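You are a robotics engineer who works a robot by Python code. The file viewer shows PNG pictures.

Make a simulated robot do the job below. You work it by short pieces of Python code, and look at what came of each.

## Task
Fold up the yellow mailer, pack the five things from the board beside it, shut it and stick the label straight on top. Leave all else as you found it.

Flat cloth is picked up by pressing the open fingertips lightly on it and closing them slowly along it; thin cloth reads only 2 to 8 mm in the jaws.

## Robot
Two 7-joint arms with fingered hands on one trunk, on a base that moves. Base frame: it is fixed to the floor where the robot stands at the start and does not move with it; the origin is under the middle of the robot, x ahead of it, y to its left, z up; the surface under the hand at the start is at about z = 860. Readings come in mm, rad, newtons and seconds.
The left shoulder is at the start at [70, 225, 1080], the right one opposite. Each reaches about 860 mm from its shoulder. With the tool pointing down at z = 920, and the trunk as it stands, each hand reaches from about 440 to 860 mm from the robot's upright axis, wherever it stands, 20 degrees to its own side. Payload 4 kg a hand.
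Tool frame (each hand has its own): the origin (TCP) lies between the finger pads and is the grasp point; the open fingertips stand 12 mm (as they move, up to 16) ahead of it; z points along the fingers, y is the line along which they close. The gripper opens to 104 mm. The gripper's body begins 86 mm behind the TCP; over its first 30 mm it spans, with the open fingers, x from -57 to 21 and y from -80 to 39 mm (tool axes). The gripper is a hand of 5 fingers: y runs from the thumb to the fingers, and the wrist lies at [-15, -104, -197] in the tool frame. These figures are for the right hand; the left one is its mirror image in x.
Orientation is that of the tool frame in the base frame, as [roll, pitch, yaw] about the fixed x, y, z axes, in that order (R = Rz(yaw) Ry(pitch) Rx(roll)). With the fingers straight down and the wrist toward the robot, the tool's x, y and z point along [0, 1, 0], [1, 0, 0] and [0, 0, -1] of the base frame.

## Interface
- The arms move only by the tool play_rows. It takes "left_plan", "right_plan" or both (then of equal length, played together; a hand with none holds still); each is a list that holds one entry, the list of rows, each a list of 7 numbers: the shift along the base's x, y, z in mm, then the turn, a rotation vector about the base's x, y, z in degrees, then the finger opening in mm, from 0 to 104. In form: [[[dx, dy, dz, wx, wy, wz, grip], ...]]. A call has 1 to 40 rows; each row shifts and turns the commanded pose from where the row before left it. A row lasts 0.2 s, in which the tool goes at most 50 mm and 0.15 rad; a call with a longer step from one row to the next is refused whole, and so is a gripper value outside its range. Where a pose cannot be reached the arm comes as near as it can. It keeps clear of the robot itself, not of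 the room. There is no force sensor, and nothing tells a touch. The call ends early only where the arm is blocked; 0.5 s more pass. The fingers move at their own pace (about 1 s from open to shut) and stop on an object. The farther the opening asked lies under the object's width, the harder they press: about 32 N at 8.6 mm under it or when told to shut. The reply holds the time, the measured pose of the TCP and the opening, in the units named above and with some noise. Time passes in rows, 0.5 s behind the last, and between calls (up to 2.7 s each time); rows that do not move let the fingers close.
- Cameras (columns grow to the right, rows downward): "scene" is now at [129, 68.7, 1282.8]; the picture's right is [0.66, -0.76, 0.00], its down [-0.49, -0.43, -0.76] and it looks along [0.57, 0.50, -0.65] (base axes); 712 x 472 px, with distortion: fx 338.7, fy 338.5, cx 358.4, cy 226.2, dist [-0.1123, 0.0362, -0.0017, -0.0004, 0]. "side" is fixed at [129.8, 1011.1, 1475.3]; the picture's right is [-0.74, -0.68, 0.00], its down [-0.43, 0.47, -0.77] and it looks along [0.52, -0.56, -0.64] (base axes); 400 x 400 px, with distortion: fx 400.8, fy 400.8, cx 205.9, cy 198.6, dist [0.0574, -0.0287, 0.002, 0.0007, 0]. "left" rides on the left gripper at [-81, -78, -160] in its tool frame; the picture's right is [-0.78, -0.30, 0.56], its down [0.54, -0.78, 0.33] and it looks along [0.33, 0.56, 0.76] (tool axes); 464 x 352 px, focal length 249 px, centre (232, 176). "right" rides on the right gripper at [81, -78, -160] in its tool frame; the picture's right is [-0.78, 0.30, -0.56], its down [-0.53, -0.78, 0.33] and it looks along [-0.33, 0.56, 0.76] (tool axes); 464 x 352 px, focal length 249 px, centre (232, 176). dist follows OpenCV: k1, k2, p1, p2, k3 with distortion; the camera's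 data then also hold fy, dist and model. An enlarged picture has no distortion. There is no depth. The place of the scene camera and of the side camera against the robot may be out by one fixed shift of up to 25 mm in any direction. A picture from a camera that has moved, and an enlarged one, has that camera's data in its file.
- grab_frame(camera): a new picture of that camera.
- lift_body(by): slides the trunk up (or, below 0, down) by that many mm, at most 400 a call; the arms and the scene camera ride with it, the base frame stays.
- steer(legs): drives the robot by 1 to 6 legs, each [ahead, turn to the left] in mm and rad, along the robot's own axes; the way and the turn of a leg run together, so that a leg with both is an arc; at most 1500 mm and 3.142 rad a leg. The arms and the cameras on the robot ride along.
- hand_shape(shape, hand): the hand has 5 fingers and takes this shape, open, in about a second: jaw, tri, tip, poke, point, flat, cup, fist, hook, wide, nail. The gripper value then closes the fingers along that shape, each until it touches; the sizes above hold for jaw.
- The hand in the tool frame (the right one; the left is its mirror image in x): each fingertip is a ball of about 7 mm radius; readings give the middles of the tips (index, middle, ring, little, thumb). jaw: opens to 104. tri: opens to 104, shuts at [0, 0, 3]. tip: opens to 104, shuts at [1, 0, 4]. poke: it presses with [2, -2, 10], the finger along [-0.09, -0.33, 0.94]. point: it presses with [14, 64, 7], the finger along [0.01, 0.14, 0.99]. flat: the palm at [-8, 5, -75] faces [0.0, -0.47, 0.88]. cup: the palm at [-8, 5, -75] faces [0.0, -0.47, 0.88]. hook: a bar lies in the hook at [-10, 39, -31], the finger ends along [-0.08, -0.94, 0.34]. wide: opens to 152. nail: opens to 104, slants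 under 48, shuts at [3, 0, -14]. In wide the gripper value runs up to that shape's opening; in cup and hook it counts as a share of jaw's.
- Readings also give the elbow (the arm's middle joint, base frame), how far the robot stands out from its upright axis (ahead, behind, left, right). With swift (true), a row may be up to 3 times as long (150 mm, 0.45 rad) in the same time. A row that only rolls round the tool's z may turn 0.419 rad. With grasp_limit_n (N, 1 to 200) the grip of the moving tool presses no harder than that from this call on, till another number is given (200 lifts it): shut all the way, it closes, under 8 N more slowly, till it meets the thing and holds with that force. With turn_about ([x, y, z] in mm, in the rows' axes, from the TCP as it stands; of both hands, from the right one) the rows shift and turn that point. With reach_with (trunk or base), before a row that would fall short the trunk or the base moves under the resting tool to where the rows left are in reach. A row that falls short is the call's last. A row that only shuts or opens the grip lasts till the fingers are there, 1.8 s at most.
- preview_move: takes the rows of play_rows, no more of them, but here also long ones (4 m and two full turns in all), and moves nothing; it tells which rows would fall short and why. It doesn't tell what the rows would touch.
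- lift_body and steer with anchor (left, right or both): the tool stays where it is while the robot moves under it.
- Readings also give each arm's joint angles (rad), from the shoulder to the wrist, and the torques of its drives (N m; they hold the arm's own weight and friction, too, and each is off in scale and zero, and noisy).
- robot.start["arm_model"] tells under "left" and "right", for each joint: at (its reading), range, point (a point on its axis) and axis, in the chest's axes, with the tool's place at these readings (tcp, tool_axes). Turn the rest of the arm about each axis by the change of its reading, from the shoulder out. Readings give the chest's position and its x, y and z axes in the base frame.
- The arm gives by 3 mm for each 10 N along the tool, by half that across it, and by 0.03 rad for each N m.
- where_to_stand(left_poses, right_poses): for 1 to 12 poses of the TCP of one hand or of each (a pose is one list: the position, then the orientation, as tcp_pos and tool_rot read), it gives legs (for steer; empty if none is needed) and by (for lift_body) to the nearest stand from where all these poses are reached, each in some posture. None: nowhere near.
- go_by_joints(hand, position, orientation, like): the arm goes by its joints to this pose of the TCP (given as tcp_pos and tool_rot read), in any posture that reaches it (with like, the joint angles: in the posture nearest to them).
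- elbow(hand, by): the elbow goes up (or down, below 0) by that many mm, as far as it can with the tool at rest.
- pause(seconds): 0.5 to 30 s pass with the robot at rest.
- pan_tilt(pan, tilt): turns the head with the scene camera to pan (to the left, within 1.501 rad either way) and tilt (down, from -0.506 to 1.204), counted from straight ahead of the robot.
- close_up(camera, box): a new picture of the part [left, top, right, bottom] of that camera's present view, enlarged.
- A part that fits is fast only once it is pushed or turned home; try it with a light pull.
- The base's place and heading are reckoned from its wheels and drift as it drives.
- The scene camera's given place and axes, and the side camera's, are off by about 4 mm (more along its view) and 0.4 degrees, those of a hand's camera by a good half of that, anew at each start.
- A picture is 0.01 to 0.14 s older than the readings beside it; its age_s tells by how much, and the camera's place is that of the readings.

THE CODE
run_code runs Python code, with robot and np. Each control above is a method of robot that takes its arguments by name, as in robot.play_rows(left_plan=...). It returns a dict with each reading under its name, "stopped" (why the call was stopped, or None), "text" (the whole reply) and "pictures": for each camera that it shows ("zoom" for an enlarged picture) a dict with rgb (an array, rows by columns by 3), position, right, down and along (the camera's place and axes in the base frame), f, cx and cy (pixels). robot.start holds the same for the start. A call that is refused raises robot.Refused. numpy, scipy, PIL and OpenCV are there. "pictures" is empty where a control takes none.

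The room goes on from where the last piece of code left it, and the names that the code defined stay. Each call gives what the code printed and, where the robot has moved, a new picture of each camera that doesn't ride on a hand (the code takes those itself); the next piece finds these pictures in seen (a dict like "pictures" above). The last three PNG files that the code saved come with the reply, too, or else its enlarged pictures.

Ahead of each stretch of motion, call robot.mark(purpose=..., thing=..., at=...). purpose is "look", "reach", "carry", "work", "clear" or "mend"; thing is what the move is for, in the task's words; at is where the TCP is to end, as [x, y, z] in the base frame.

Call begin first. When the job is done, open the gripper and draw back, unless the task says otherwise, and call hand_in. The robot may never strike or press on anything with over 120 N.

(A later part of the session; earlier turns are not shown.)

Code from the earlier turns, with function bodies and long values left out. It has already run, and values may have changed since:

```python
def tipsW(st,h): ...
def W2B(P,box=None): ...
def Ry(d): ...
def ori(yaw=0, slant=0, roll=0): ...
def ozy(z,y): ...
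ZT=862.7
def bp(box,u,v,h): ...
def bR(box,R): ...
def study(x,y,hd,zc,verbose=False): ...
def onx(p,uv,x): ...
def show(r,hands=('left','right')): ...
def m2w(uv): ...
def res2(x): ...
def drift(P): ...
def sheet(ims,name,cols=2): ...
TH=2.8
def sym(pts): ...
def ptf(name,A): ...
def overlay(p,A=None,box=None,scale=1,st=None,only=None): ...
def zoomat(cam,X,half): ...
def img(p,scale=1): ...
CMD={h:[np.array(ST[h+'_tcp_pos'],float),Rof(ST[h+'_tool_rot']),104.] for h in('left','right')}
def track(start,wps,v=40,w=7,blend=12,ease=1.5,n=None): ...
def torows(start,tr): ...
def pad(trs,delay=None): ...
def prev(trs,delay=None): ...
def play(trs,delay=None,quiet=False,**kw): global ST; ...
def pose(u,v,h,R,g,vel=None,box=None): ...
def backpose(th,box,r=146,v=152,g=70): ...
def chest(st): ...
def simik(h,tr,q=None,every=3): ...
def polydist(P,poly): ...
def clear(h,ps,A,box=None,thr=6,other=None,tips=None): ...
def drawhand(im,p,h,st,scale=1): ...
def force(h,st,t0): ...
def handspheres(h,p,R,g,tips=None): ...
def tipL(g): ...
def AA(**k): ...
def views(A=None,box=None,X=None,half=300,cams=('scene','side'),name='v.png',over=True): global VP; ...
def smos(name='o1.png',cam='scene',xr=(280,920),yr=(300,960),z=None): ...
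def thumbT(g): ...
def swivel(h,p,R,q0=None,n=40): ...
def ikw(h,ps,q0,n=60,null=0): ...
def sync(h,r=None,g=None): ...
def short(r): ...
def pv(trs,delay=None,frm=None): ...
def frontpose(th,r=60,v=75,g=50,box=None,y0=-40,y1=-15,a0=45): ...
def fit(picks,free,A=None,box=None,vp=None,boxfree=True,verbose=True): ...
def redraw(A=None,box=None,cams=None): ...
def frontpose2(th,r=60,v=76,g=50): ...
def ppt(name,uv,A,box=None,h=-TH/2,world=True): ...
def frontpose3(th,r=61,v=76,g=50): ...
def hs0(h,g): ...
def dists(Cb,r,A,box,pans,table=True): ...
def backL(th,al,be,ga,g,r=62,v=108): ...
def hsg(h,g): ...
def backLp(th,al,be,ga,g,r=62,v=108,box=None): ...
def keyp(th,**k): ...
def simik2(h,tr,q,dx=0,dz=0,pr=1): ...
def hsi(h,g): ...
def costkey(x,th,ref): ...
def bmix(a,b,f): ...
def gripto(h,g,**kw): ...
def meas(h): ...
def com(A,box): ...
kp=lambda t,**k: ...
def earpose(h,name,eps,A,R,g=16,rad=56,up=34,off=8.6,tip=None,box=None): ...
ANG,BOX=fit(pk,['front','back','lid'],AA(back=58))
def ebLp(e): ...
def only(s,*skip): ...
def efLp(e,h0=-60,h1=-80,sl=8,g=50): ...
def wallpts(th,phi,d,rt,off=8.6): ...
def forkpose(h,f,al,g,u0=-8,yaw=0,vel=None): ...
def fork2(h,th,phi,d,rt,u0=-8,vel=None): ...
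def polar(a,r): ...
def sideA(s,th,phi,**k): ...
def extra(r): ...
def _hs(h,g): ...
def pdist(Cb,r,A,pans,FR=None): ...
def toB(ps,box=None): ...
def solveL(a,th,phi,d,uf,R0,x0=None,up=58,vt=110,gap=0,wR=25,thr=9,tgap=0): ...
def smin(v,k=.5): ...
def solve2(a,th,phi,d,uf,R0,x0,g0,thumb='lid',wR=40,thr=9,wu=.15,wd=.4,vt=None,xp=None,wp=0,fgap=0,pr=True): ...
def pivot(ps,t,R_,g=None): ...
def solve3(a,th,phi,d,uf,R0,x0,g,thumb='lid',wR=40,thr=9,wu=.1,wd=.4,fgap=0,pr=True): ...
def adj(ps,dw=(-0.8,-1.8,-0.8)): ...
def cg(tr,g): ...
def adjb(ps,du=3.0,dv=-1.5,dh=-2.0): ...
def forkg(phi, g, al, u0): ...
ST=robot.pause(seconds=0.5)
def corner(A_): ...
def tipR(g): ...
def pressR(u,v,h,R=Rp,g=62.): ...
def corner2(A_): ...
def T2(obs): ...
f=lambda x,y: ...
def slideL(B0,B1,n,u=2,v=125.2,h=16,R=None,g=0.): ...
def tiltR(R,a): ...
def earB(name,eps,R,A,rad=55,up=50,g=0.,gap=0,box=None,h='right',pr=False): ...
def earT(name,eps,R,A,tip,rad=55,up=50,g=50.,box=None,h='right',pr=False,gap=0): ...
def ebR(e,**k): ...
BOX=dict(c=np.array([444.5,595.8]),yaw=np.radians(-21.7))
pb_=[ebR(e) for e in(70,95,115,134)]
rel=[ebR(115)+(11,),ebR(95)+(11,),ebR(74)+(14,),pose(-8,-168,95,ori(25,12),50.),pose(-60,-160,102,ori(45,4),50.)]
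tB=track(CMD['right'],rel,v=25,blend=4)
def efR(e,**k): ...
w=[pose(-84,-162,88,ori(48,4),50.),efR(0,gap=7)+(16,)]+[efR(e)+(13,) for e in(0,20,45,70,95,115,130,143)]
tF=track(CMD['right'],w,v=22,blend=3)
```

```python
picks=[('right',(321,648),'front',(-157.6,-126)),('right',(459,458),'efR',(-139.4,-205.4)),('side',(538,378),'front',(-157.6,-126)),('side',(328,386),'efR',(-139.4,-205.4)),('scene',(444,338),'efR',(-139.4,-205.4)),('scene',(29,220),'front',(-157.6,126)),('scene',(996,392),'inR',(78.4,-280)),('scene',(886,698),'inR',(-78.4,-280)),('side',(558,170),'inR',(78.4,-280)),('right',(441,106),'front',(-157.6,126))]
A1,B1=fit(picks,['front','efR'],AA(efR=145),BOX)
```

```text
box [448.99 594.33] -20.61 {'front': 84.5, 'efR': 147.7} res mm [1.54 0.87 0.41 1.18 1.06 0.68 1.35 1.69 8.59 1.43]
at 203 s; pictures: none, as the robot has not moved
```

```python
ANG.update(front=84.5); BOX=B1
w=[efR(161)+(8,)]
t1=track(CMD['right'],w,v=8,blend=0); t1+=[t1[-1]]*2
t2=track(t1[-1],[efR(e)+(13,) for e in(140,120,100,80)]+[pose(-25,-128,100,ori(60,8),50.)],v=22,blend=3)
print(clear('right',t1[-1],AA(efR=161),thr=10,other=meas('left')))
def ebR(e,**k): return earT('ebR',e,tiltR(ori(np.interp(e,[60,160],[25,20]),np.interp(e,[60,110,160],[8,22,36])),np.interp(e,[60,160],[26,14])),AA(efR=82),0,rad=np.interp(e,[60,110,160],[50,50,56]),up=52,g=8.,**k)
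for e in(60,75,90,105,120,140,161): ebR(e,pr=True)
if pv({'right':t1+t2}):
    robot.mark(purpose='work',thing='yellow mailer: fold the right front ear in',at=[float(v) for v in t2[-1][0]])
    r=play({'right':t1+t2},quiet=True)
    views(AA(efR=82),BOX,X=bp(BOX,-20,-110,40),half=150,cams=('scene','side','right'))
```

```text
efR/thumbtip:0.0 efR/thumb:3.0
ebR 60 [  43. -168.   52.] indextip sv 8 up 52 rad 50 | 
ebR 75 [  35. -156.   52.] indextip sv 8 up 52 rad 50 | 
ebR 90 [  31. -143.   52.] indextip sv 8 up 52 rad 50 | 
ebR 105 [  31. -130.   51.] indextip sv 8 up 52 rad 50 | efR/thumb:3.0 efR/thumbtip:4.7
ebR 120 [  33. -116.   51.] indextip sv 8 up 52 rad 51 | efR/thumb:-7.0 efR/thumbtip:5.7 efR/thenar:8.3
ebR 140 [ 40. -98.  49.] indextip sv 8 up 52 rad 54 | efR/thumb:-0.7 efR/thenar:0.8
ebR 161 [ 54. -84.  47.] middletip sv 10 up 48 rad 39 | back/ring:7.6 back/ringtip:8.1 back/little:8.3 back/littletip:8.7 lid/ring:8.7 lid/ringtip:9.7 flR/little:8.9 flR/littletip:9.4 flR/ring:9.8
17 rows; every row is in reach right 
left off [2.05 2.12 6.9 ] [-0.24 -0.12 -0.08] tips 
right off [-0.43  1.07 -3.1 ] [-0.09 -0.07  0.27] tips [[5.4, 31.8, 4.3], [-10.9, 32.4, 4.3], [-27.4, 32.9, 0.6], [-41.9, 34.9, -11.4], [0.3, -33.3, 2.9]]
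at 207 s; pictures: scene, side, scene_v.png, side_v.png, right_v.png
```

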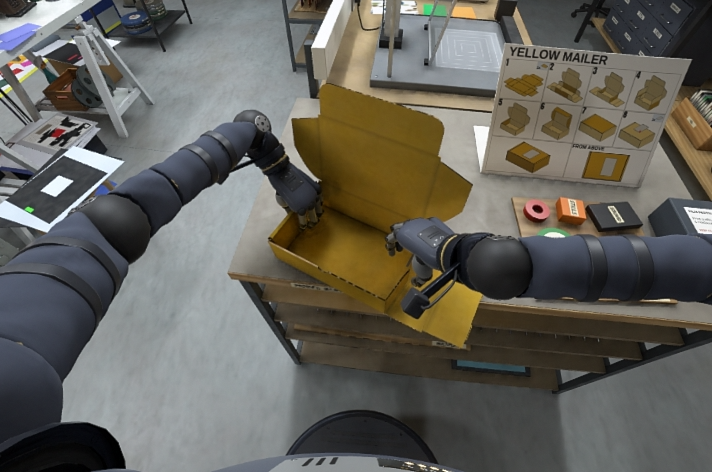

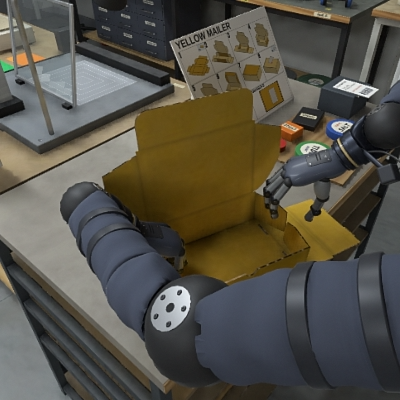

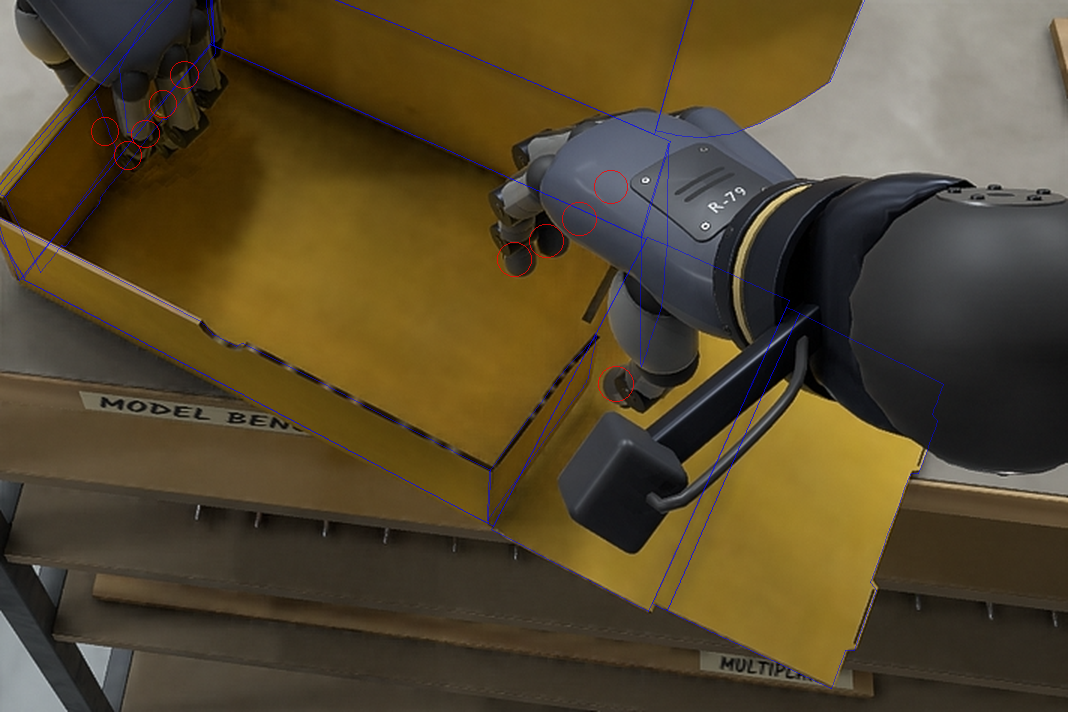

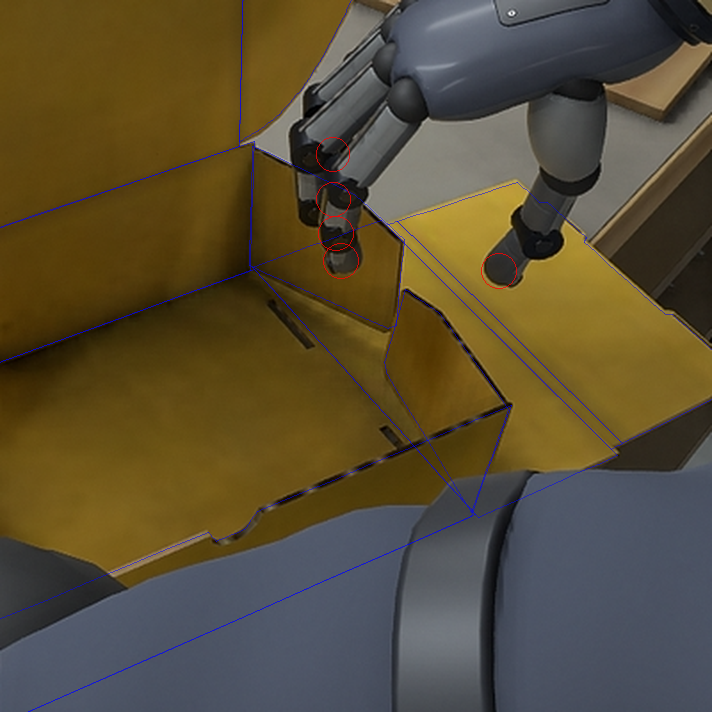

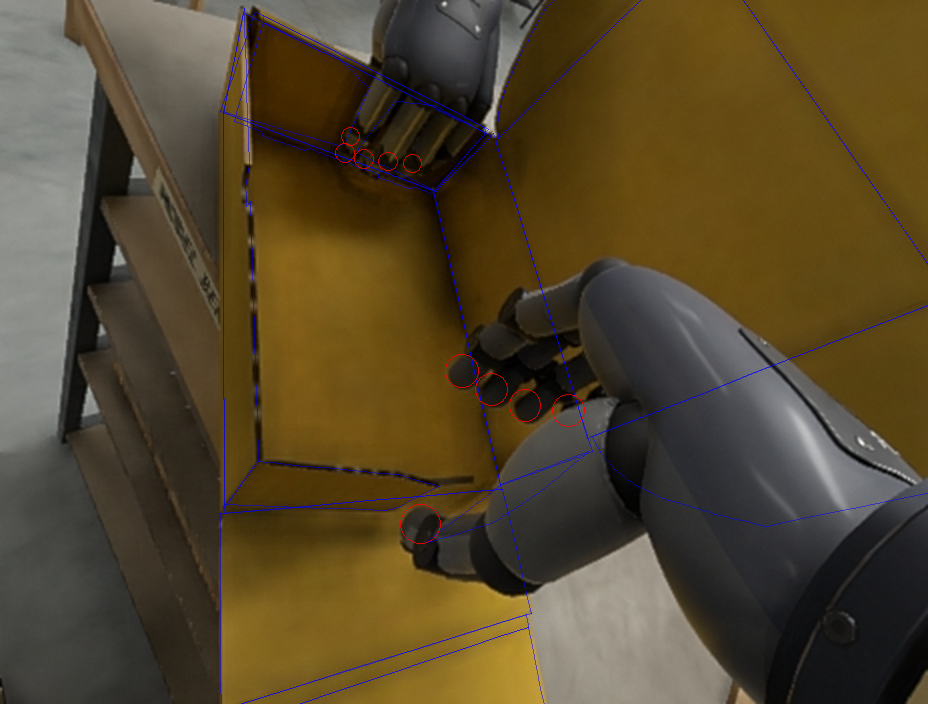

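```python
ANG.update(efR=82)
def score(e,dl,sl,tl,g=8.,up=54,rad=52):
    R=tiltR(ori(dl,sl),tl); ps=earT('ebR',e,R,ANG,0,rad=rad,up=up,g=g); p,_,_=toB(ps); a=AA(ebR=e); N,C0,r,T0=_hs('right',g); C=C0@R.T+p
    D=pdist(C,r,a,['efR','back','lid','flR','ebR','outR','floor']); i=D['ebR'].argmin()
    return min(D[k].min() for k in D if k!='ebR'),N[i],ps
for e in(70,100,120,140,160):
    best=sorted([(round(score(e,dl,sl,tl)[0],1),dl,sl,tl,score(e,dl,sl,tl)[1]) for dl in(10,25,40,55) for sl in(5,15,25,35) for tl in(5,15,25)],reverse=True)
    print(e,[b for b in best if b[4]=='indextip'][:5])
```

```text
70 [(np.float64(31.0), 40, 35, 15, np.str_('indextip')), (np.float64(30.4), 25, 35, 5, np.str_('indextip')), (np.float64(30.0), 25, 25, 25, np.str_('indextip')), (np.float64(29.6), 40, 35, 25, np.str_('indextip')), (np.float64(28.9), 25, 35, 15, np.str_('indextip'))]
100 [(np.float64(21.4), 55, 35, 25, np.str_('indextip')), (np.float64(15.9), 55, 35, 15, np.str_('indextip')), (np.float64(15.9), 40, 25, 15, np.str_('indextip')), (np.float64(15.7), 40, 35, 5, np.str_('indextip')), (np.float64(15.3), 55, 25, 25, np.str_('indextip'))]
120 [(np.float64(10.2), 55, 35, 25, np.str_('indextip')), (np.float64(7.3), 40, 25, 15, np.str_('indextip')), (np.float64(6.8), 40, 25, 25, np.str_('indextip')), (np.float64(6.2), 55, 35, 15, np.str_('indextip')), (np.float64(5.5), 40, 35, 5, np.str_('indextip'))]
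140 [(np.float64(11.6), 10, 35, 5, np.str_('indextip')), (np.float64(6.7), 10, 25, 25, np.str_('indextip')), (np.float64(5.7), 10, 35, 15, np.str_('indextip')), (np.float64(0.2), 10, 35, 25, np.str_('indextip')), (np.float64(-1.2), 25, 35, 5, np.str_('indextip'))]
160 [(np.float64(12.1), 10, 35, 5, np.str_('indextip')), (np.float64(11.3), 10, 35, 15, np.str_('indextip')), (np.float64(5.3), 10, 35, 25, np.str_('indextip'))]
at 207 s; pictures: none, as the robot has not moved
```

```python
def oriT(dl,sl,ft): return Ry(-ft)@ori(dl,sl)     # ft>0: wrist toward the front
def score2(e,dl,sl,ft,g=50.,up=50,rad=57):
    R=oriT(dl,sl,ft); ps=earT('ebR',e,R,ANG,4,rad=rad,up=up,g=g); p,_,_=toB(ps); a=AA(ebR=e); N,C0,r,T0=_hs('right',g); C=C0@R.T+p
    D=pdist(C,r,a,['efR','back','lid','flR','ebR','outR','floor','front']); i=D['ebR'].argmin(); oth=D['ebR'][~np.isin(N,('thumb','thumbtip'))].min()
    return min(min(D[k].min() for k in D if k!='ebR'),oth),str(N[i]),ps
for e in(62,80,100,120,140,160):
    res=[(score2(e,dl,sl,ft),dl,sl,ft) for dl in(70,90,105,120) for sl in(5,18,30) for ft in(0,15,30)]
    print(e,sorted([(round(float(s[0]),1),dl,sl,ft) for s,dl,sl,ft in res if s[1]=='thumbtip'],reverse=True)[:8])
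```

```text
62 [(31.9, 105, 18, 30), (30.6, 105, 5, 30), (30.5, 90, 30, 30), (28.0, 105, 30, 30), (26.1, 105, 18, 15), (24.8, 120, 5, 15), (23.7, 90, 18, 30), (23.5, 120, 5, 30)]
80 [(36.3, 105, 30, 30), (35.5, 105, 18, 30), (35.3, 90, 30, 30), (33.4, 120, 5, 15), (32.9, 105, 18, 15), (32.3, 120, 5, 30), (32.2, 90, 18, 30), (31.9, 120, 18, 30)]
100 [(33.6, 120, 5, 15), (33.1, 120, 30, 30), (32.5, 105, 18, 15), (31.4, 105, 5, 15), (30.9, 120, 18, 30), (29.5, 105, 30, 30), (28.1, 120, 5, 30), (27.2, 105, 18, 30)]
120 [(33.6, 105, 5, 30), (32.6, 105, 18, 30), (32.0, 120, 18, 30), (31.9, 105, 30, 30), (30.3, 105, 5, 15), (30.1, 120, 5, 30), (30.0, 120, 5, 15), (29.4, 105, 18, 15)]
140 [(33.1, 120, 18, 30), (32.9, 105, 30, 30), (32.5, 105, 18, 30), (30.9, 120, 5, 30), (27.9, 105, 5, 30), (27.9, 90, 30, 30), (21.0, 90, 18, 30), (19.9, 105, 5, 15)]
160 [(19.0, 120, 5, 30), (19.0, 105, 30, 30), (19.0, 105, 18, 30), (18.6, 120, 18, 30), (12.3, 105, 5, 30), (12.3, 90, 30, 30), (5.4, 90, 18, 30), (4.3, 105, 5, 15)]
at 207 s; pictures: none, as the robot has not moved
```

```python
def ebT(e,**k): return earT('ebR',e,oriT(np.interp(e,[60,160],[88,98]),np.interp(e,[60,160],[22,26]),np.interp(e,[60,120,160],[20,26,30])),ANG,4,rad=57,up=50,g=50.,**k)
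p0=ebT(58,gap=3); b0=toB(p0)
w=[pose(b0[0][0]-8,b0[0][1]-4,104,b0[1],50.),p0+(16,)]+[ebT(e)+(14,) for e in(80,100,120,140,161)]
t1=track(CMD['right'],w,v=22,blend=3); t1+=[t1[-1]]*2
t2=track(t1[-1],[ebT(e)+(14,) for e in(140,120,100,78)]+[pose(8,-165,108,oriT(88,35,10),50.),pose(-20,-250,95,ori(90,52),50.)],v=28,blend=3)
for t in t1[:9]+t1[-1:]: print(toB(t)[0].round(),clear('right',t,ANG,thr=7,other=meas('left')))
for t in t2[6:]: print(toB(t)[0].round(),clear('right',t,AA(ebR=82),thr=7))
if pv({'right':t1+t2}):
    robot.mark(purpose='work',thing='yellow mailer: fold the right back ear home',at=[float(v) for v in t2[-1][0]])
    r=play({'right':t1+t2})
    views(AA(ebR=82),BOX,X=bp(BOX,0,-90,40),half=200,cams=('scene','side'))
```

```text
[ -21. -129.  100.] 
[ -12. -131.  101.] 
[  -1. -133.  102.] 
[  10. -135.  102.] 
[  20. -137.  103.] 
[  31. -139.  104.] 
[  37. -139.   94.] 
[  40. -138.   79.] 
[  41. -133.   67.] 
[ 50. -46.  64.] 
[  26. -126.   76.] 
[  17. -145.   92.] 
[   8. -166.  107.] 
[  -1. -191.  104.] 
[  -9. -217.  100.] 
[ -17. -241.   96.] 
[ -20. -250.   95.] 
32 rows; every row is in reach right 
t 213.9 stopped: None base [-39.2, 498.3, 0.075] chest z 1299.5
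left [493.1, 710.0, 878.6] [3.138, -0.004, -0.522] grip 1.2 jaw 
   q [1.014, 0.419, -1.129, 0.853, 1.698, -1.55, -1.868] tau [14.08, 2.47, 5.23, 1.6, 0.0, 0.31, -0.1] elbow [264.5, 863.3, 1142.6]
right [341.6, 369.5, 957.1] [2.232, 0.004, 2.778] grip 50.1 jaw 
   q [0.002, 1.169, -0.778, 1.906, 0.059, 0.641, 0.667] tau [7.18, 9.68, 3.97, 4.31, 0.31, 0.76, 0.04] elbow [78.4, -16.4, 1156.2]
left off [2.05 1.92 6.9 ] [-0.29 -0.1   0.09] tips 
right off [-0.66  2.12 -0.6 ] [ 0.03 -0.26 -0.22] tips [[5.4, 31.8, 4.3], [-10.9, 32.4, 4.3], [-27.4, 32.9, 0.6], [-41.9, 34.9, -11.4], [0.3, -33.3, 2.9]]
at 214 s; pictures: scene, side, scene_v.png, side_v.png
```

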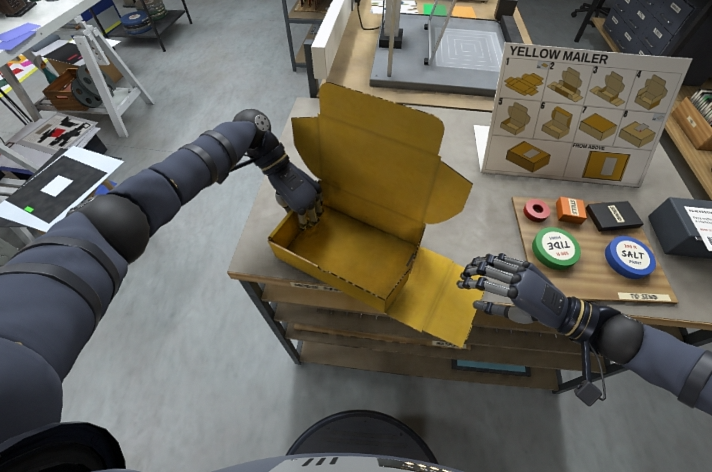

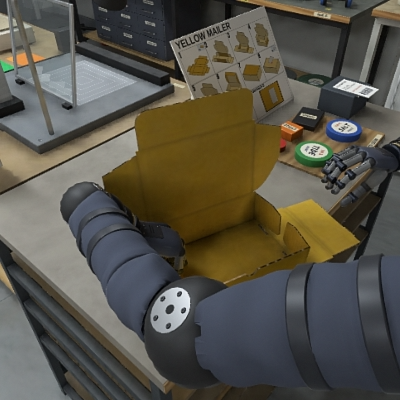

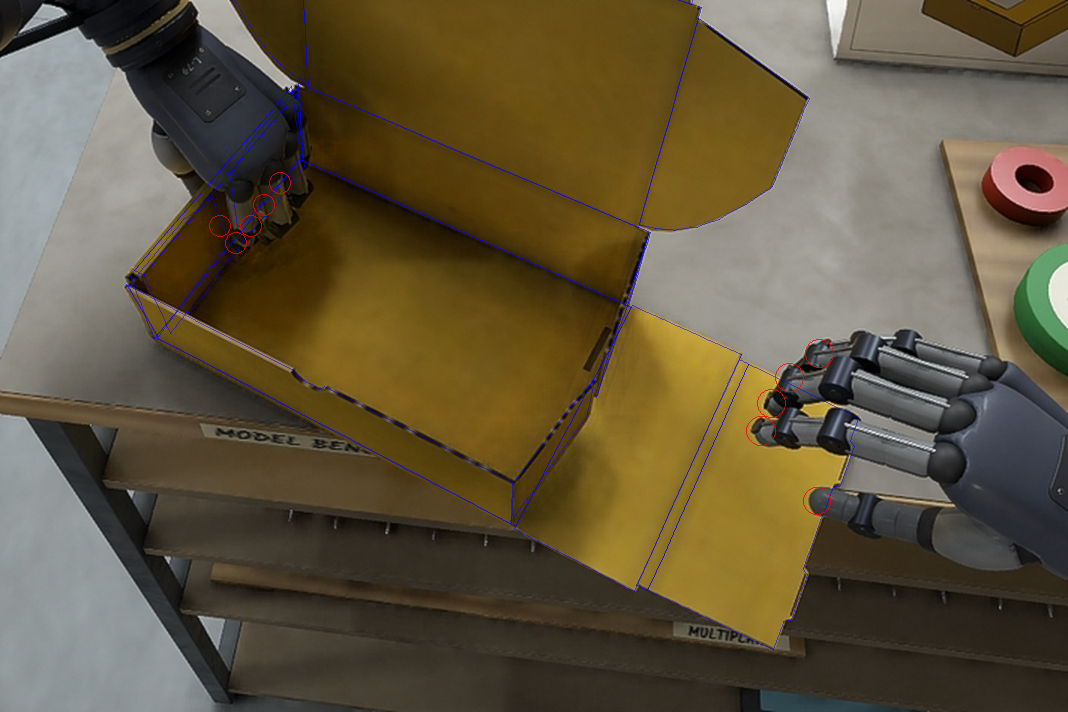

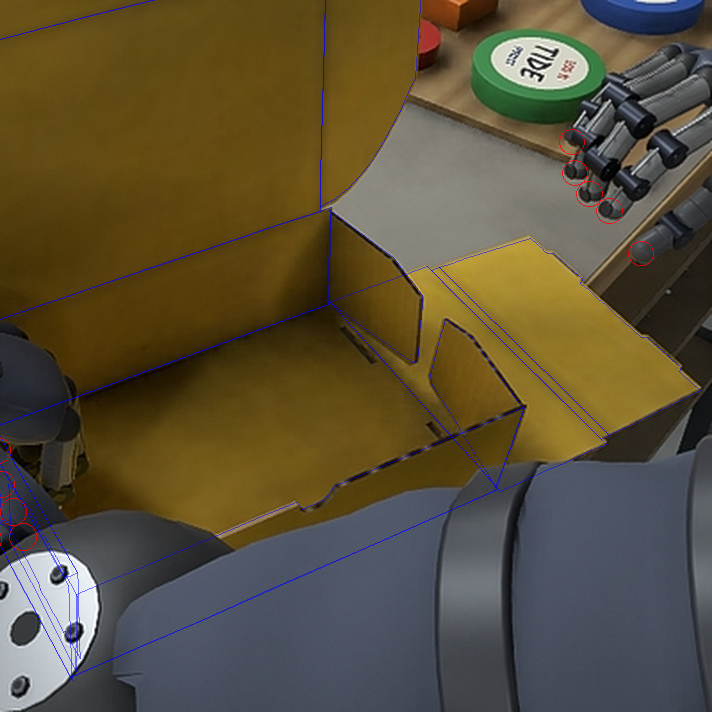

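```python
ANG.update(ebR=82)
def wallR(th,phi,d,al,u0,g=50.,gap=0,pr=False,yaw=0):
    R=ori(90+yaw,al); a=sideA('R',th,phi,efR=max(82,min(90,th)),ebR=max(82,min(90,th))); Rp_,tp=ptf('inR',a); N,C0,r,T0=_hs('right',g); C0=C0@R.T; ctr=R@np.array([0,T0[1][1],T0[1][2]])
    P=lambda sv: Rp_@np.array([u0,-209-d,-TH/2-sv])+tp-ctr
    ok=~np.isin(N,('thumb','thumbtip','thenar'))
    dist=lambda sv: pdist(C0+P(sv),r,a,['inR'])['inR'][ok].min()-gap
    sv=30+gap
    while dist(sv)>0.05 and sv>0: sv-=max(0.05,dist(sv))
    p=P(sv); D=pdist(C0+p,r,a,['inR'])['inR']; i=np.where(ok,D,1e9).argmin(); ps=pose(*p,R,g)
    if pr: print((th,phi),p.round(),N[i],'sv %.0f d %.0f'%(sv,-((C0[i]+p-tp)@Rp_)[1]-209),'thumb',(R@T0[4]+p).round(),'|',only(clear('right',ps,a,thr=14),'inR/index','inR/middle','inR/ring','inR/little'))
    return ps
LIFT=[(0,0,56,72,-42),(12,0,55,70,-40),(28,0,54,66,-32),(45,0,53,62,-22),(62,1,52,58,-12),(78,2,52,55,-6),(90,4,54,52,-4)]
ROLL=[(90,20,54,48,-3),(90,40,52,42,-2),(90,60,50,34,-1),(90,80,47,26,0),(90,97,45,22,1),(90,110,45,21,2),(90,120,49,16,2),(90,130,56,10,2)]
PL=[wallR(*s,pr=True) for s in LIFT]; PR=[wallR(*s,pr=True) for s in ROLL]
pre=wallR(0,0,56,72,-42,gap=7); b=toB(pre)[0]; Rq=toB(pre)[1]
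app=[pose(-42,-322,45,ori(90,64),50.),pose(-44,b[1]-42,b[2]-2,Rq,50.),pre+(14,)]
tA=track(CMD['right'],app,v=28,blend=6)
for t in tA: print(toB(t)[0].round(),clear('right',t,ANG,thr=12))
tR=track(tA[-1],[p+(16,) for p in PL]+[p+(12,) for p in PR],blend=3)
print(len(tA),len(tR)); simik2('right',tA+tR,np.array(ST['right_joint angles']),pr=4)
c0=CMD['left']; print(toB(c0)[0],toB(meas('left'))[0])
pL1=pose(2,122,17,ori(-90,0),30.); pL2=pose(2,110,16,ori(-90,0),104.); pL3=pose(2,110,3.5,ori(-90,0),104.)
print(clear('left',pose(2,110,11,ori(-90,0),104.),ANG,thr=8))
tL=[(c0[0]+[0,0,7],c0[1],0.)]; tL+=[(a,b_,104.) for a,b_,_ in track(tL[0],[pL2],v=4,w=3,blend=0,n=5)]+track(pL2,[pL3],v=4,blend=0)
pv({'right':tA+tR,'left':tL})
```

```text
(0, 0) [ -42. -279.  -58.] middle sv 27 d 80 thumb [ -42. -286.  -90.] | 
(12, 0) [ -40. -280.  -22.] middle sv 21 d 76 thumb [ -40. -289.  -55.] | 
(28, 0) [ -32. -271.   21.] index sv 15 d 77 thumb [ -32. -282.  -11.] | 
(45, 0) [ -22. -249.   59.] middle sv 11 d 70 thumb [ -22. -262.   29.] | 
(62, 1) [ -12. -218.   87.] middletip sv 8 d 52 thumb [ -12. -233.   58.] | 
(78, 2) [  -6. -184.  103.] middletip sv 8 d 52 thumb [  -6. -201.   74.] | 
(90, 4) [  -4. -156.  111.] middletip sv 8 d 54 thumb [  -4. -174.   83.] | 
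(90, 20) [  -3. -141.  112.] middletip sv 8 d 54 thumb [  -3. -161.   85.] | 
(90, 40) [  -2. -126.  106.] middletip sv 8 d 52 thumb [  -2. -148.   81.] | outR/thumbtip:12.8 spR/thumbtip:12.6 inR/thumbtip:13.5
(90, 60) [  -1. -115.   96.] middletip sv 8 d 50 thumb [  -1. -141.   75.] | outR/thumbtip:3.5 spR/thumbtip:3.5 inR/thumbtip:7.8
(90, 80) [  -0. -110.   84.] middletip sv 8 d 47 thumb [  -0. -138.   66.] | efR/thumbtip:8.6 ebR/thumbtip:8.6 outR/thumbtip:1.0 spR/thumbtip:3.8 inR/thumbtip:9.8
(90, 97) [   1. -109.   72.] middletip sv 8 d 45 thumb [   1. -139.   56.] | efR/thumbtip:8.2 ebR/thumbtip:7.0 outR/thumbtip:1.2 spR/thumbtip:10.7
(90, 110) [   2. -109.   61.] middletip sv 8 d 45 thumb [   2. -139.   46.] | efR/thumbtip:8.6 ebR/thumbtip:6.4 outR/thumbtip:1.7
(90, 120) [   2. -108.   54.] middletip sv 8 d 49 thumb [   2. -139.   42.] | efR/thumbtip:8.3 ebR/thumbtip:6.1 outR/thumbtip:1.6
(90, 130) [   2. -107.   44.] middletip sv 8 d 56 thumb [   2. -138.   35.] | efR/thumbtip:7.5 ebR/thumbtip:5.4 outR/thumbtip:1.1 outR/thumb:12.1
[ -22. -257.   90.] 
[ -28. -277.   76.] 
[ -35. -299.   61.] 
[ -41. -320.   45.] 
[ -42. -322.   19.] 
[ -43. -321.   -9.] 
[ -43. -321.  -36.] 
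[ -44. -320.  -63.] 
[ -43. -310.  -68.] 
[ -43. -296.  -68.] 
[ -42. -283.  -67.] inR/middle:10.4
[ -42. -279.  -67.] inR/middle:7.6 inR/index:9.9
12 26
   0 [ 0.    1.17 -0.8   1.87  0.08  0.7   0.64] 0.0 0.64 elbow [  74.  -16. 1157.]
   4 [-0.05  1.02 -0.9   1.43  0.16  1.24  0.44] 0.0 0.77 elbow [  60.    9. 1112.]
   8 [ 0.07  0.64 -0.91  0.82  0.02  1.6   0.46] 0.0 0.41 elbow [  84.   98. 1027.]
   12 [ 0.08  0.63 -0.89  0.9  -0.    1.51  0.47] 0.0 0.5 elbow [  85.  102. 1025.]
   16 [-0.    0.85 -0.86  1.32  0.06  1.23  0.49] 0.0 0.78 elbow [  68.   45. 1069.]
   20 [ 0.03  1.   -0.87  1.63  0.11  0.95  0.53] 0.0 0.89 elbow [  77.   12. 1109.]
   24 [ 0.16  1.04 -0.91  1.81  0.09  0.67  0.64] 0.0 0.71 elbow [ 100.    7. 1123.]
   28 [ 0.37  0.99 -1.03  1.89 -0.05  0.38  0.84] 0.0 0.62 elbow [ 139.   21. 1120.]
   32 [ 1.08  0.92 -1.74  1.95 -0.15 -0.02  1.21] 0.0 0.56 elbow [ 244.   44. 1195.]
   36 [ 1.22  0.76 -1.85  1.88  0.89 -0.33  0.31] 0.0 0.63 elbow [ 288.   84. 1209.]
   37 [ 1.01  0.76 -1.57  1.87  1.01 -0.51  0.07] 0.0 0.64 elbow [ 267.   83. 1166.]
[ -0.67 121.27   9.  ] [  0.57 123.79  15.9 ]
floor/middletip:-0.2 floor/indextip:0.3 floor/ringtip:4.3 outL/thenar:1.3 spL/thenar:2.0 inL/thenar:7.3 TABLE/middletip:2.5 TABLE/indextip:3.0 TABLE/thumbtip:3.0 TABLE/ringtip:7.0
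38 rows; every row is in reach left
at 214 s; pictures: scene, side
```

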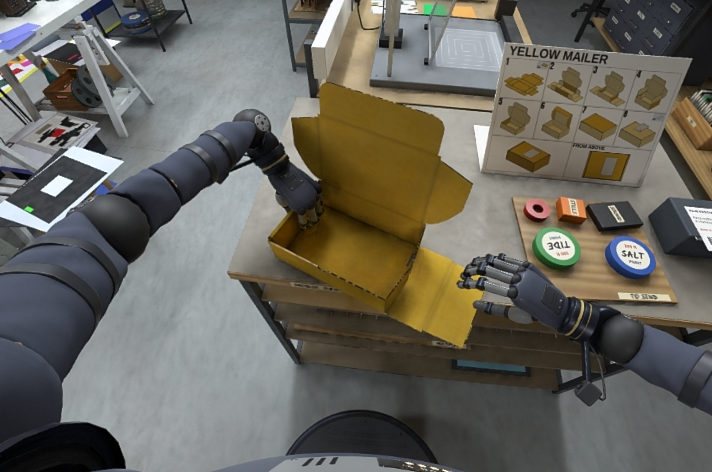

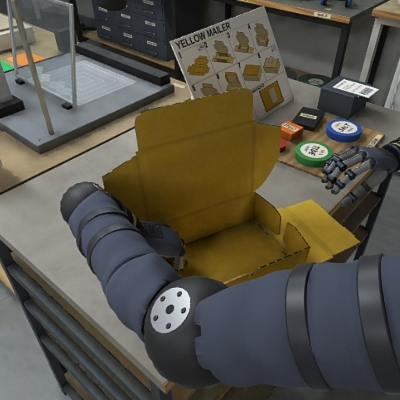

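```python
robot.mark(purpose='reach',thing='yellow mailer: under the right side wall, left hand holding the floor',at=[float(v) for v in tA[-1][0]])
r=play({'right':tA,'left':tL},quiet=True); print(r['left_grip_width'],(W2B(tipsW(ST,'left'))-[0,0,ZT]).round(1))
views(ANG,BOX,X=bp(BOX,0,-90,20),half=230,cams=('scene','side','right'))
```

```text
left off [1.21 2.11 6.6 ] [-1.29  0.25 -0.48] tips [[-5.5, 56.9, 3.3], [10.8, 58.4, 4.1], [28.4, 59.0, 0.7], [42.8, 54.4, -18.2], [-0.5, -60.6, 2.4]]
right off [-0.    0.01 -1.72] [0.15 0.07 0.24] tips [[5.4, 31.8, 4.3], [-10.9, 32.4, 4.3], [-27.4, 32.9, 0.6], [-41.9, 34.9, -11.4], [0.3, -33.3, 2.9]]
97.6 [[ -3.6  55.5   8.1]
 [ 12.7  53.8   7.4]
 [ 30.3  53.2  10.8]
 [ 44.7  58.1  29.7]
 [  2.4 172.9   6.3]]
at 217 s; pictures: scene, side, scene_v.png, side_v.png, right_v.png
```

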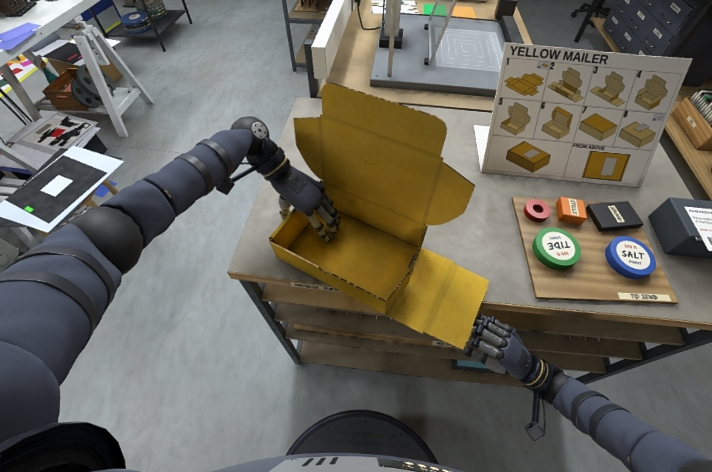

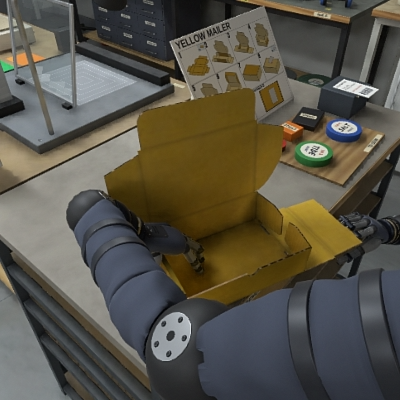

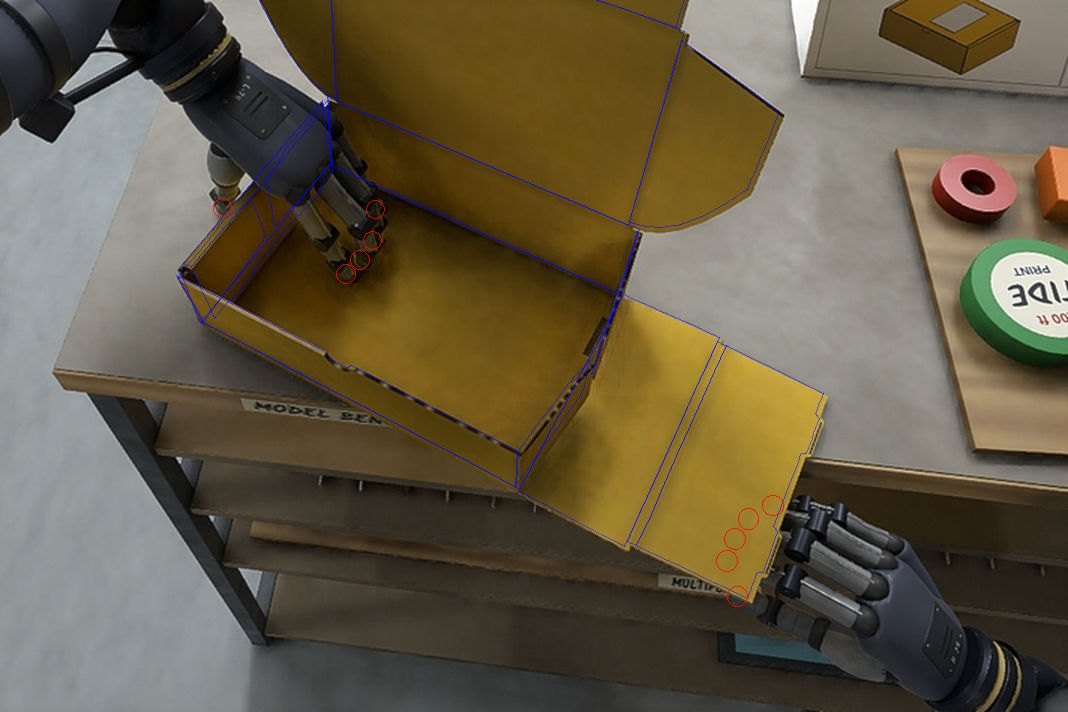

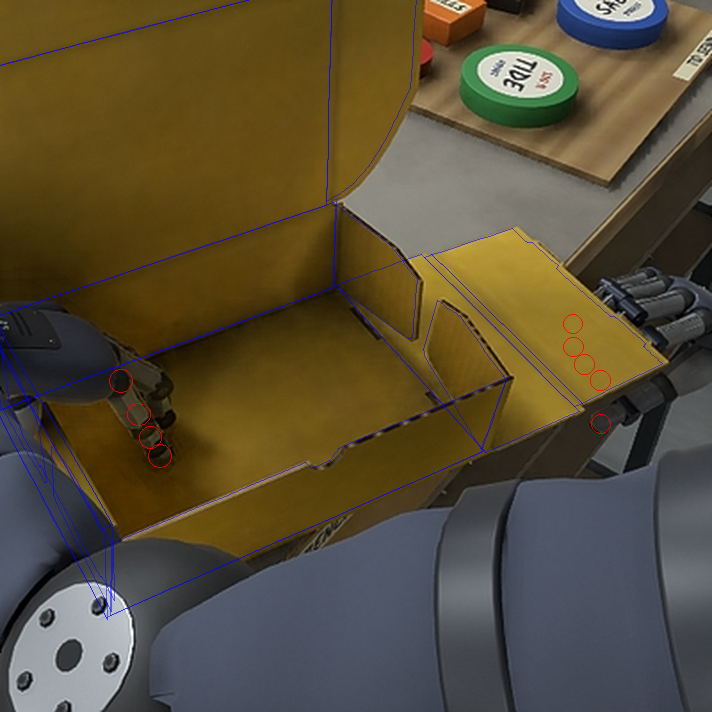

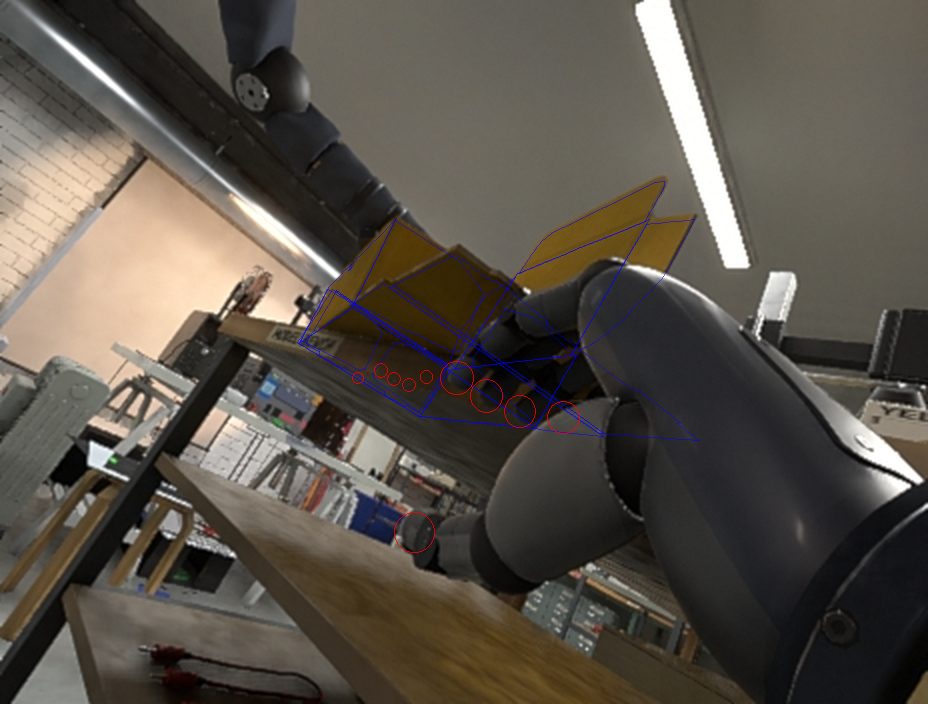

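```python
BOX=dict(c=BOX['c']+np.array([-0.6,-2.3]),yaw=BOX['yaw'])
PL=[wallR(*s) for s in LIFT]; PR=[wallR(*s) for s in ROLL]
tR=track(CMD['right'],[p+(16,) for p in PL]+[PR[0]+(10,),PR[1]+(10,)],blend=3)
if pv({'right':tR}):
    robot.mark(purpose='work',thing='yellow mailer: stand the right wall up and roll it over',at=[float(v) for v in tR[-1][0]])
    r=play({'right':tR},quiet=True)
    views(sideA('R',90,40,efR=90,ebR=90),BOX,X=bp(BOX,0,-70,60),half=180,cams=('scene','side','right'))
```

```text
20 rows; every row is in reach right 
left off [1.21 2.61 6.7 ] [-1.29  0.25 -0.48] tips 
right off [-2.21  0.38  0.35] [-0.01 -0.12  0.01] tips [[5.4, 31.8, 4.3], [-10.9, 32.4, 4.3], [-27.4, 32.9, 0.6], [-41.9, 34.9, -11.4], [0.3, -33.3, 2.9]]
at 222 s; pictures: scene, side, scene_v.png, side_v.png, right_v.png
```

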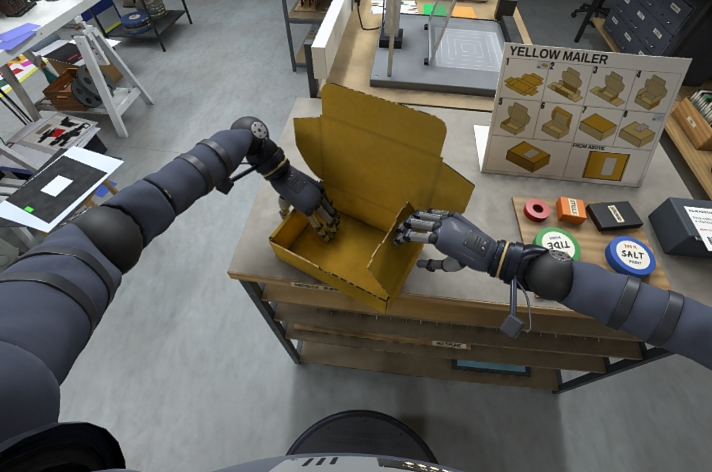

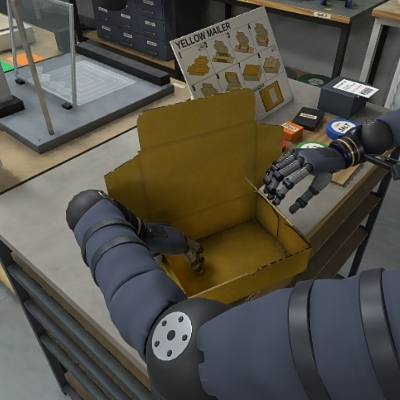

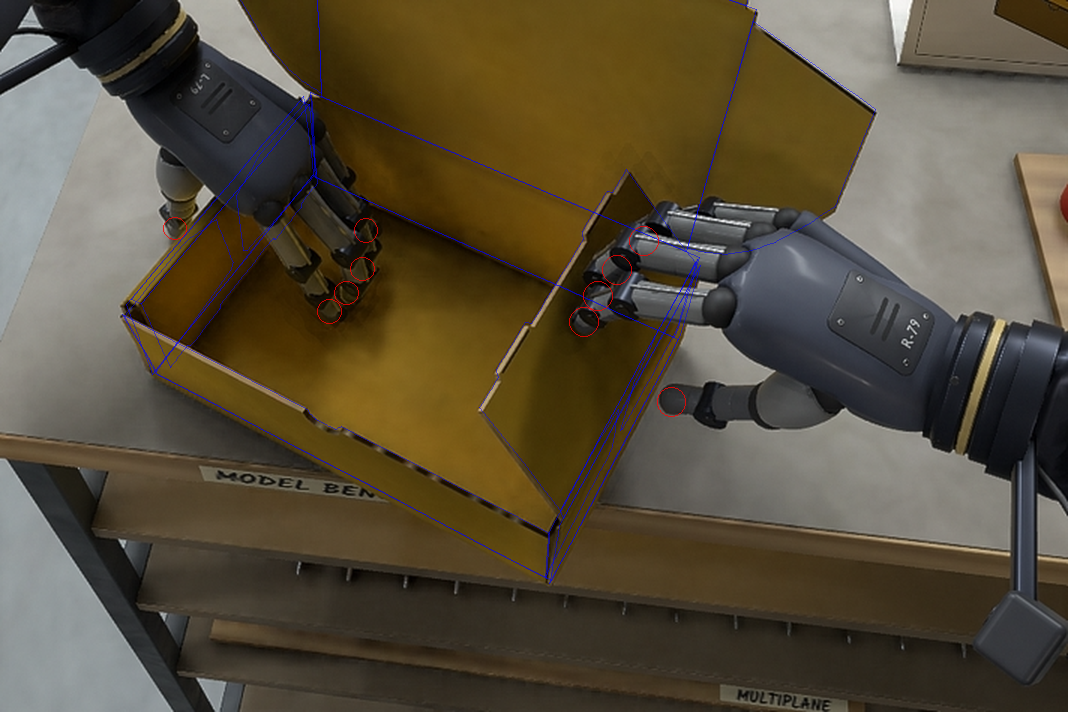

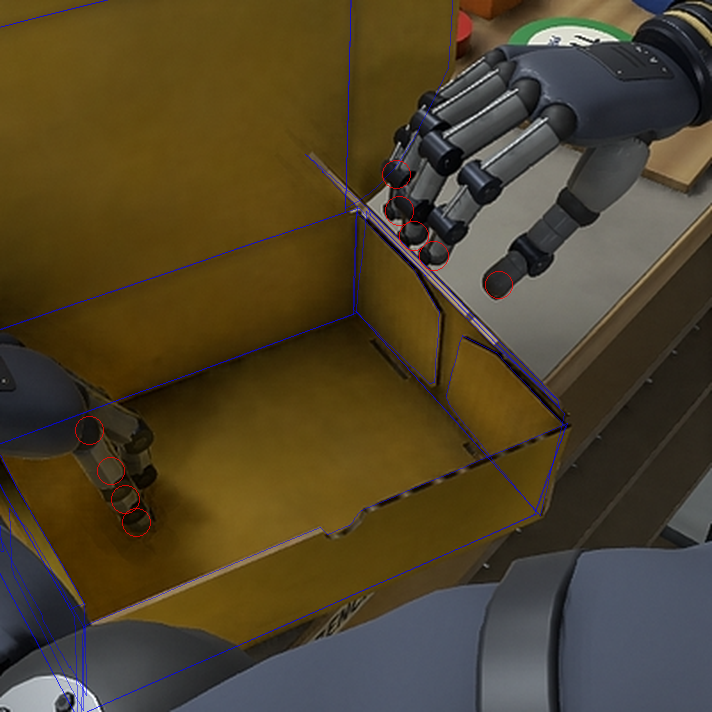

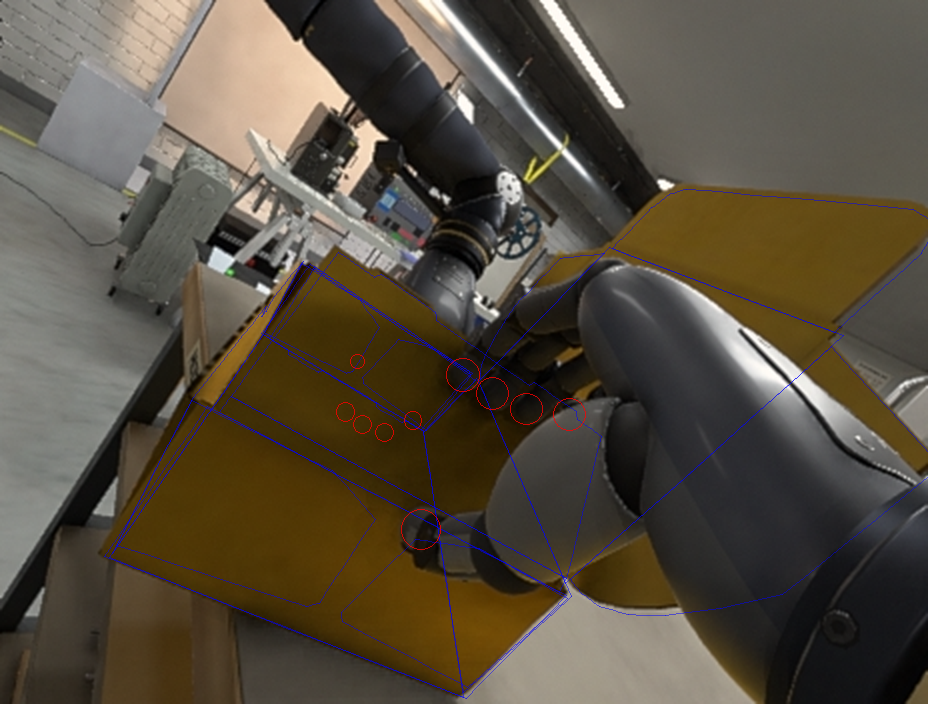

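```python
tR=track(CMD['right'],[p+(12,) for p in PR[2:]],blend=3,ease=1.2)
pm=pose(2,-112.5,30,ori(90,5),36.); pf=pose(2,-121.5,19,ori(90,0),0.)
t2=track(tR[-1],[pm,pf],v=5,w=3,blend=1,ease=0.8,n=6); t2=[(a,b,float(g)) for (a,b,_),g in zip(t2,[46,40,33,24,12,0])]; t2+=[t2[-1]]
print(clear('right',(pf[0],pf[1],22.),sideA('R',90,168),thr=4,other=meas('left')))
if pv({'right':tR+t2}):
    robot.mark(purpose='work',thing='yellow mailer: roll the right inner wall down against the ears',at=[float(v) for v in pf[0]])
    r=play({'right':tR+t2},grasp_limit_n=14); print((W2B(tipsW(ST,'right'))-[0,0,ZT]).round(1))
    views(sideA('R',90,165,efR=90,ebR=90),BOX,X=bp(BOX,0,-110,30),half=110,cams=('scene','side','right'))
```

```text
efR/thumbtip:1.4 ebR/thumbtip:-2.3 outR/thumbtip:3.1 inR/middletip:-2.4 inR/indextip:-2.3 inR/ringtip:-0.8
15 rows; every row is in reach right 
t 225.7 stopped: None base [-39.2, 498.3, 0.075] chest z 1298.4
left [491.0, 699.2, 872.5] [3.117, -0.004, -0.37] grip 97.7 jaw 
   q [0.962, 0.452, -1.086, 0.935, 1.702, -1.457, -1.717] tau [11.84, 1.01, 3.99, 1.42, -0.59, 0.5, 0.05] elbow [250.6, 876.1, 1130.1]
right [406.7, 478.7, 881.6] [3.141, 0.001, 2.781] grip 29.1 jaw 
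   q [1.681, 0.422, -2.487, 1.841, 0.262, -0.201, 1.388] tau [15.58, 0.84, 3.01, 0.89, -0.17, 0.0, -0.06] elbow [354.2, 178.5, 1314.7]
left off [1.41 2.61 6.3 ] [-1.4   0.29 -0.59] tips 
right off [-0.79  1.09 -0.1 ] [ 0.01 -0.07 -0.05] tips [[5.4, 20.5, 3.4], [-10.8, 21.3, 4.2], [-26.9, 24.6, -0.2], [-41.8, 18.7, -12.3], [-0.3, -16.4, 1.1]]
[[  -4.5 -100.2   15.5]
 [  11.7  -99.5   14.7]
 [  27.8  -96.2   19.1]
 [  42.7 -102.1   31.3]
 [   1.2 -137.2   17.8]]
at 226 s; pictures: scene, side, scene_v.png, side_v.png, right_v.png
```

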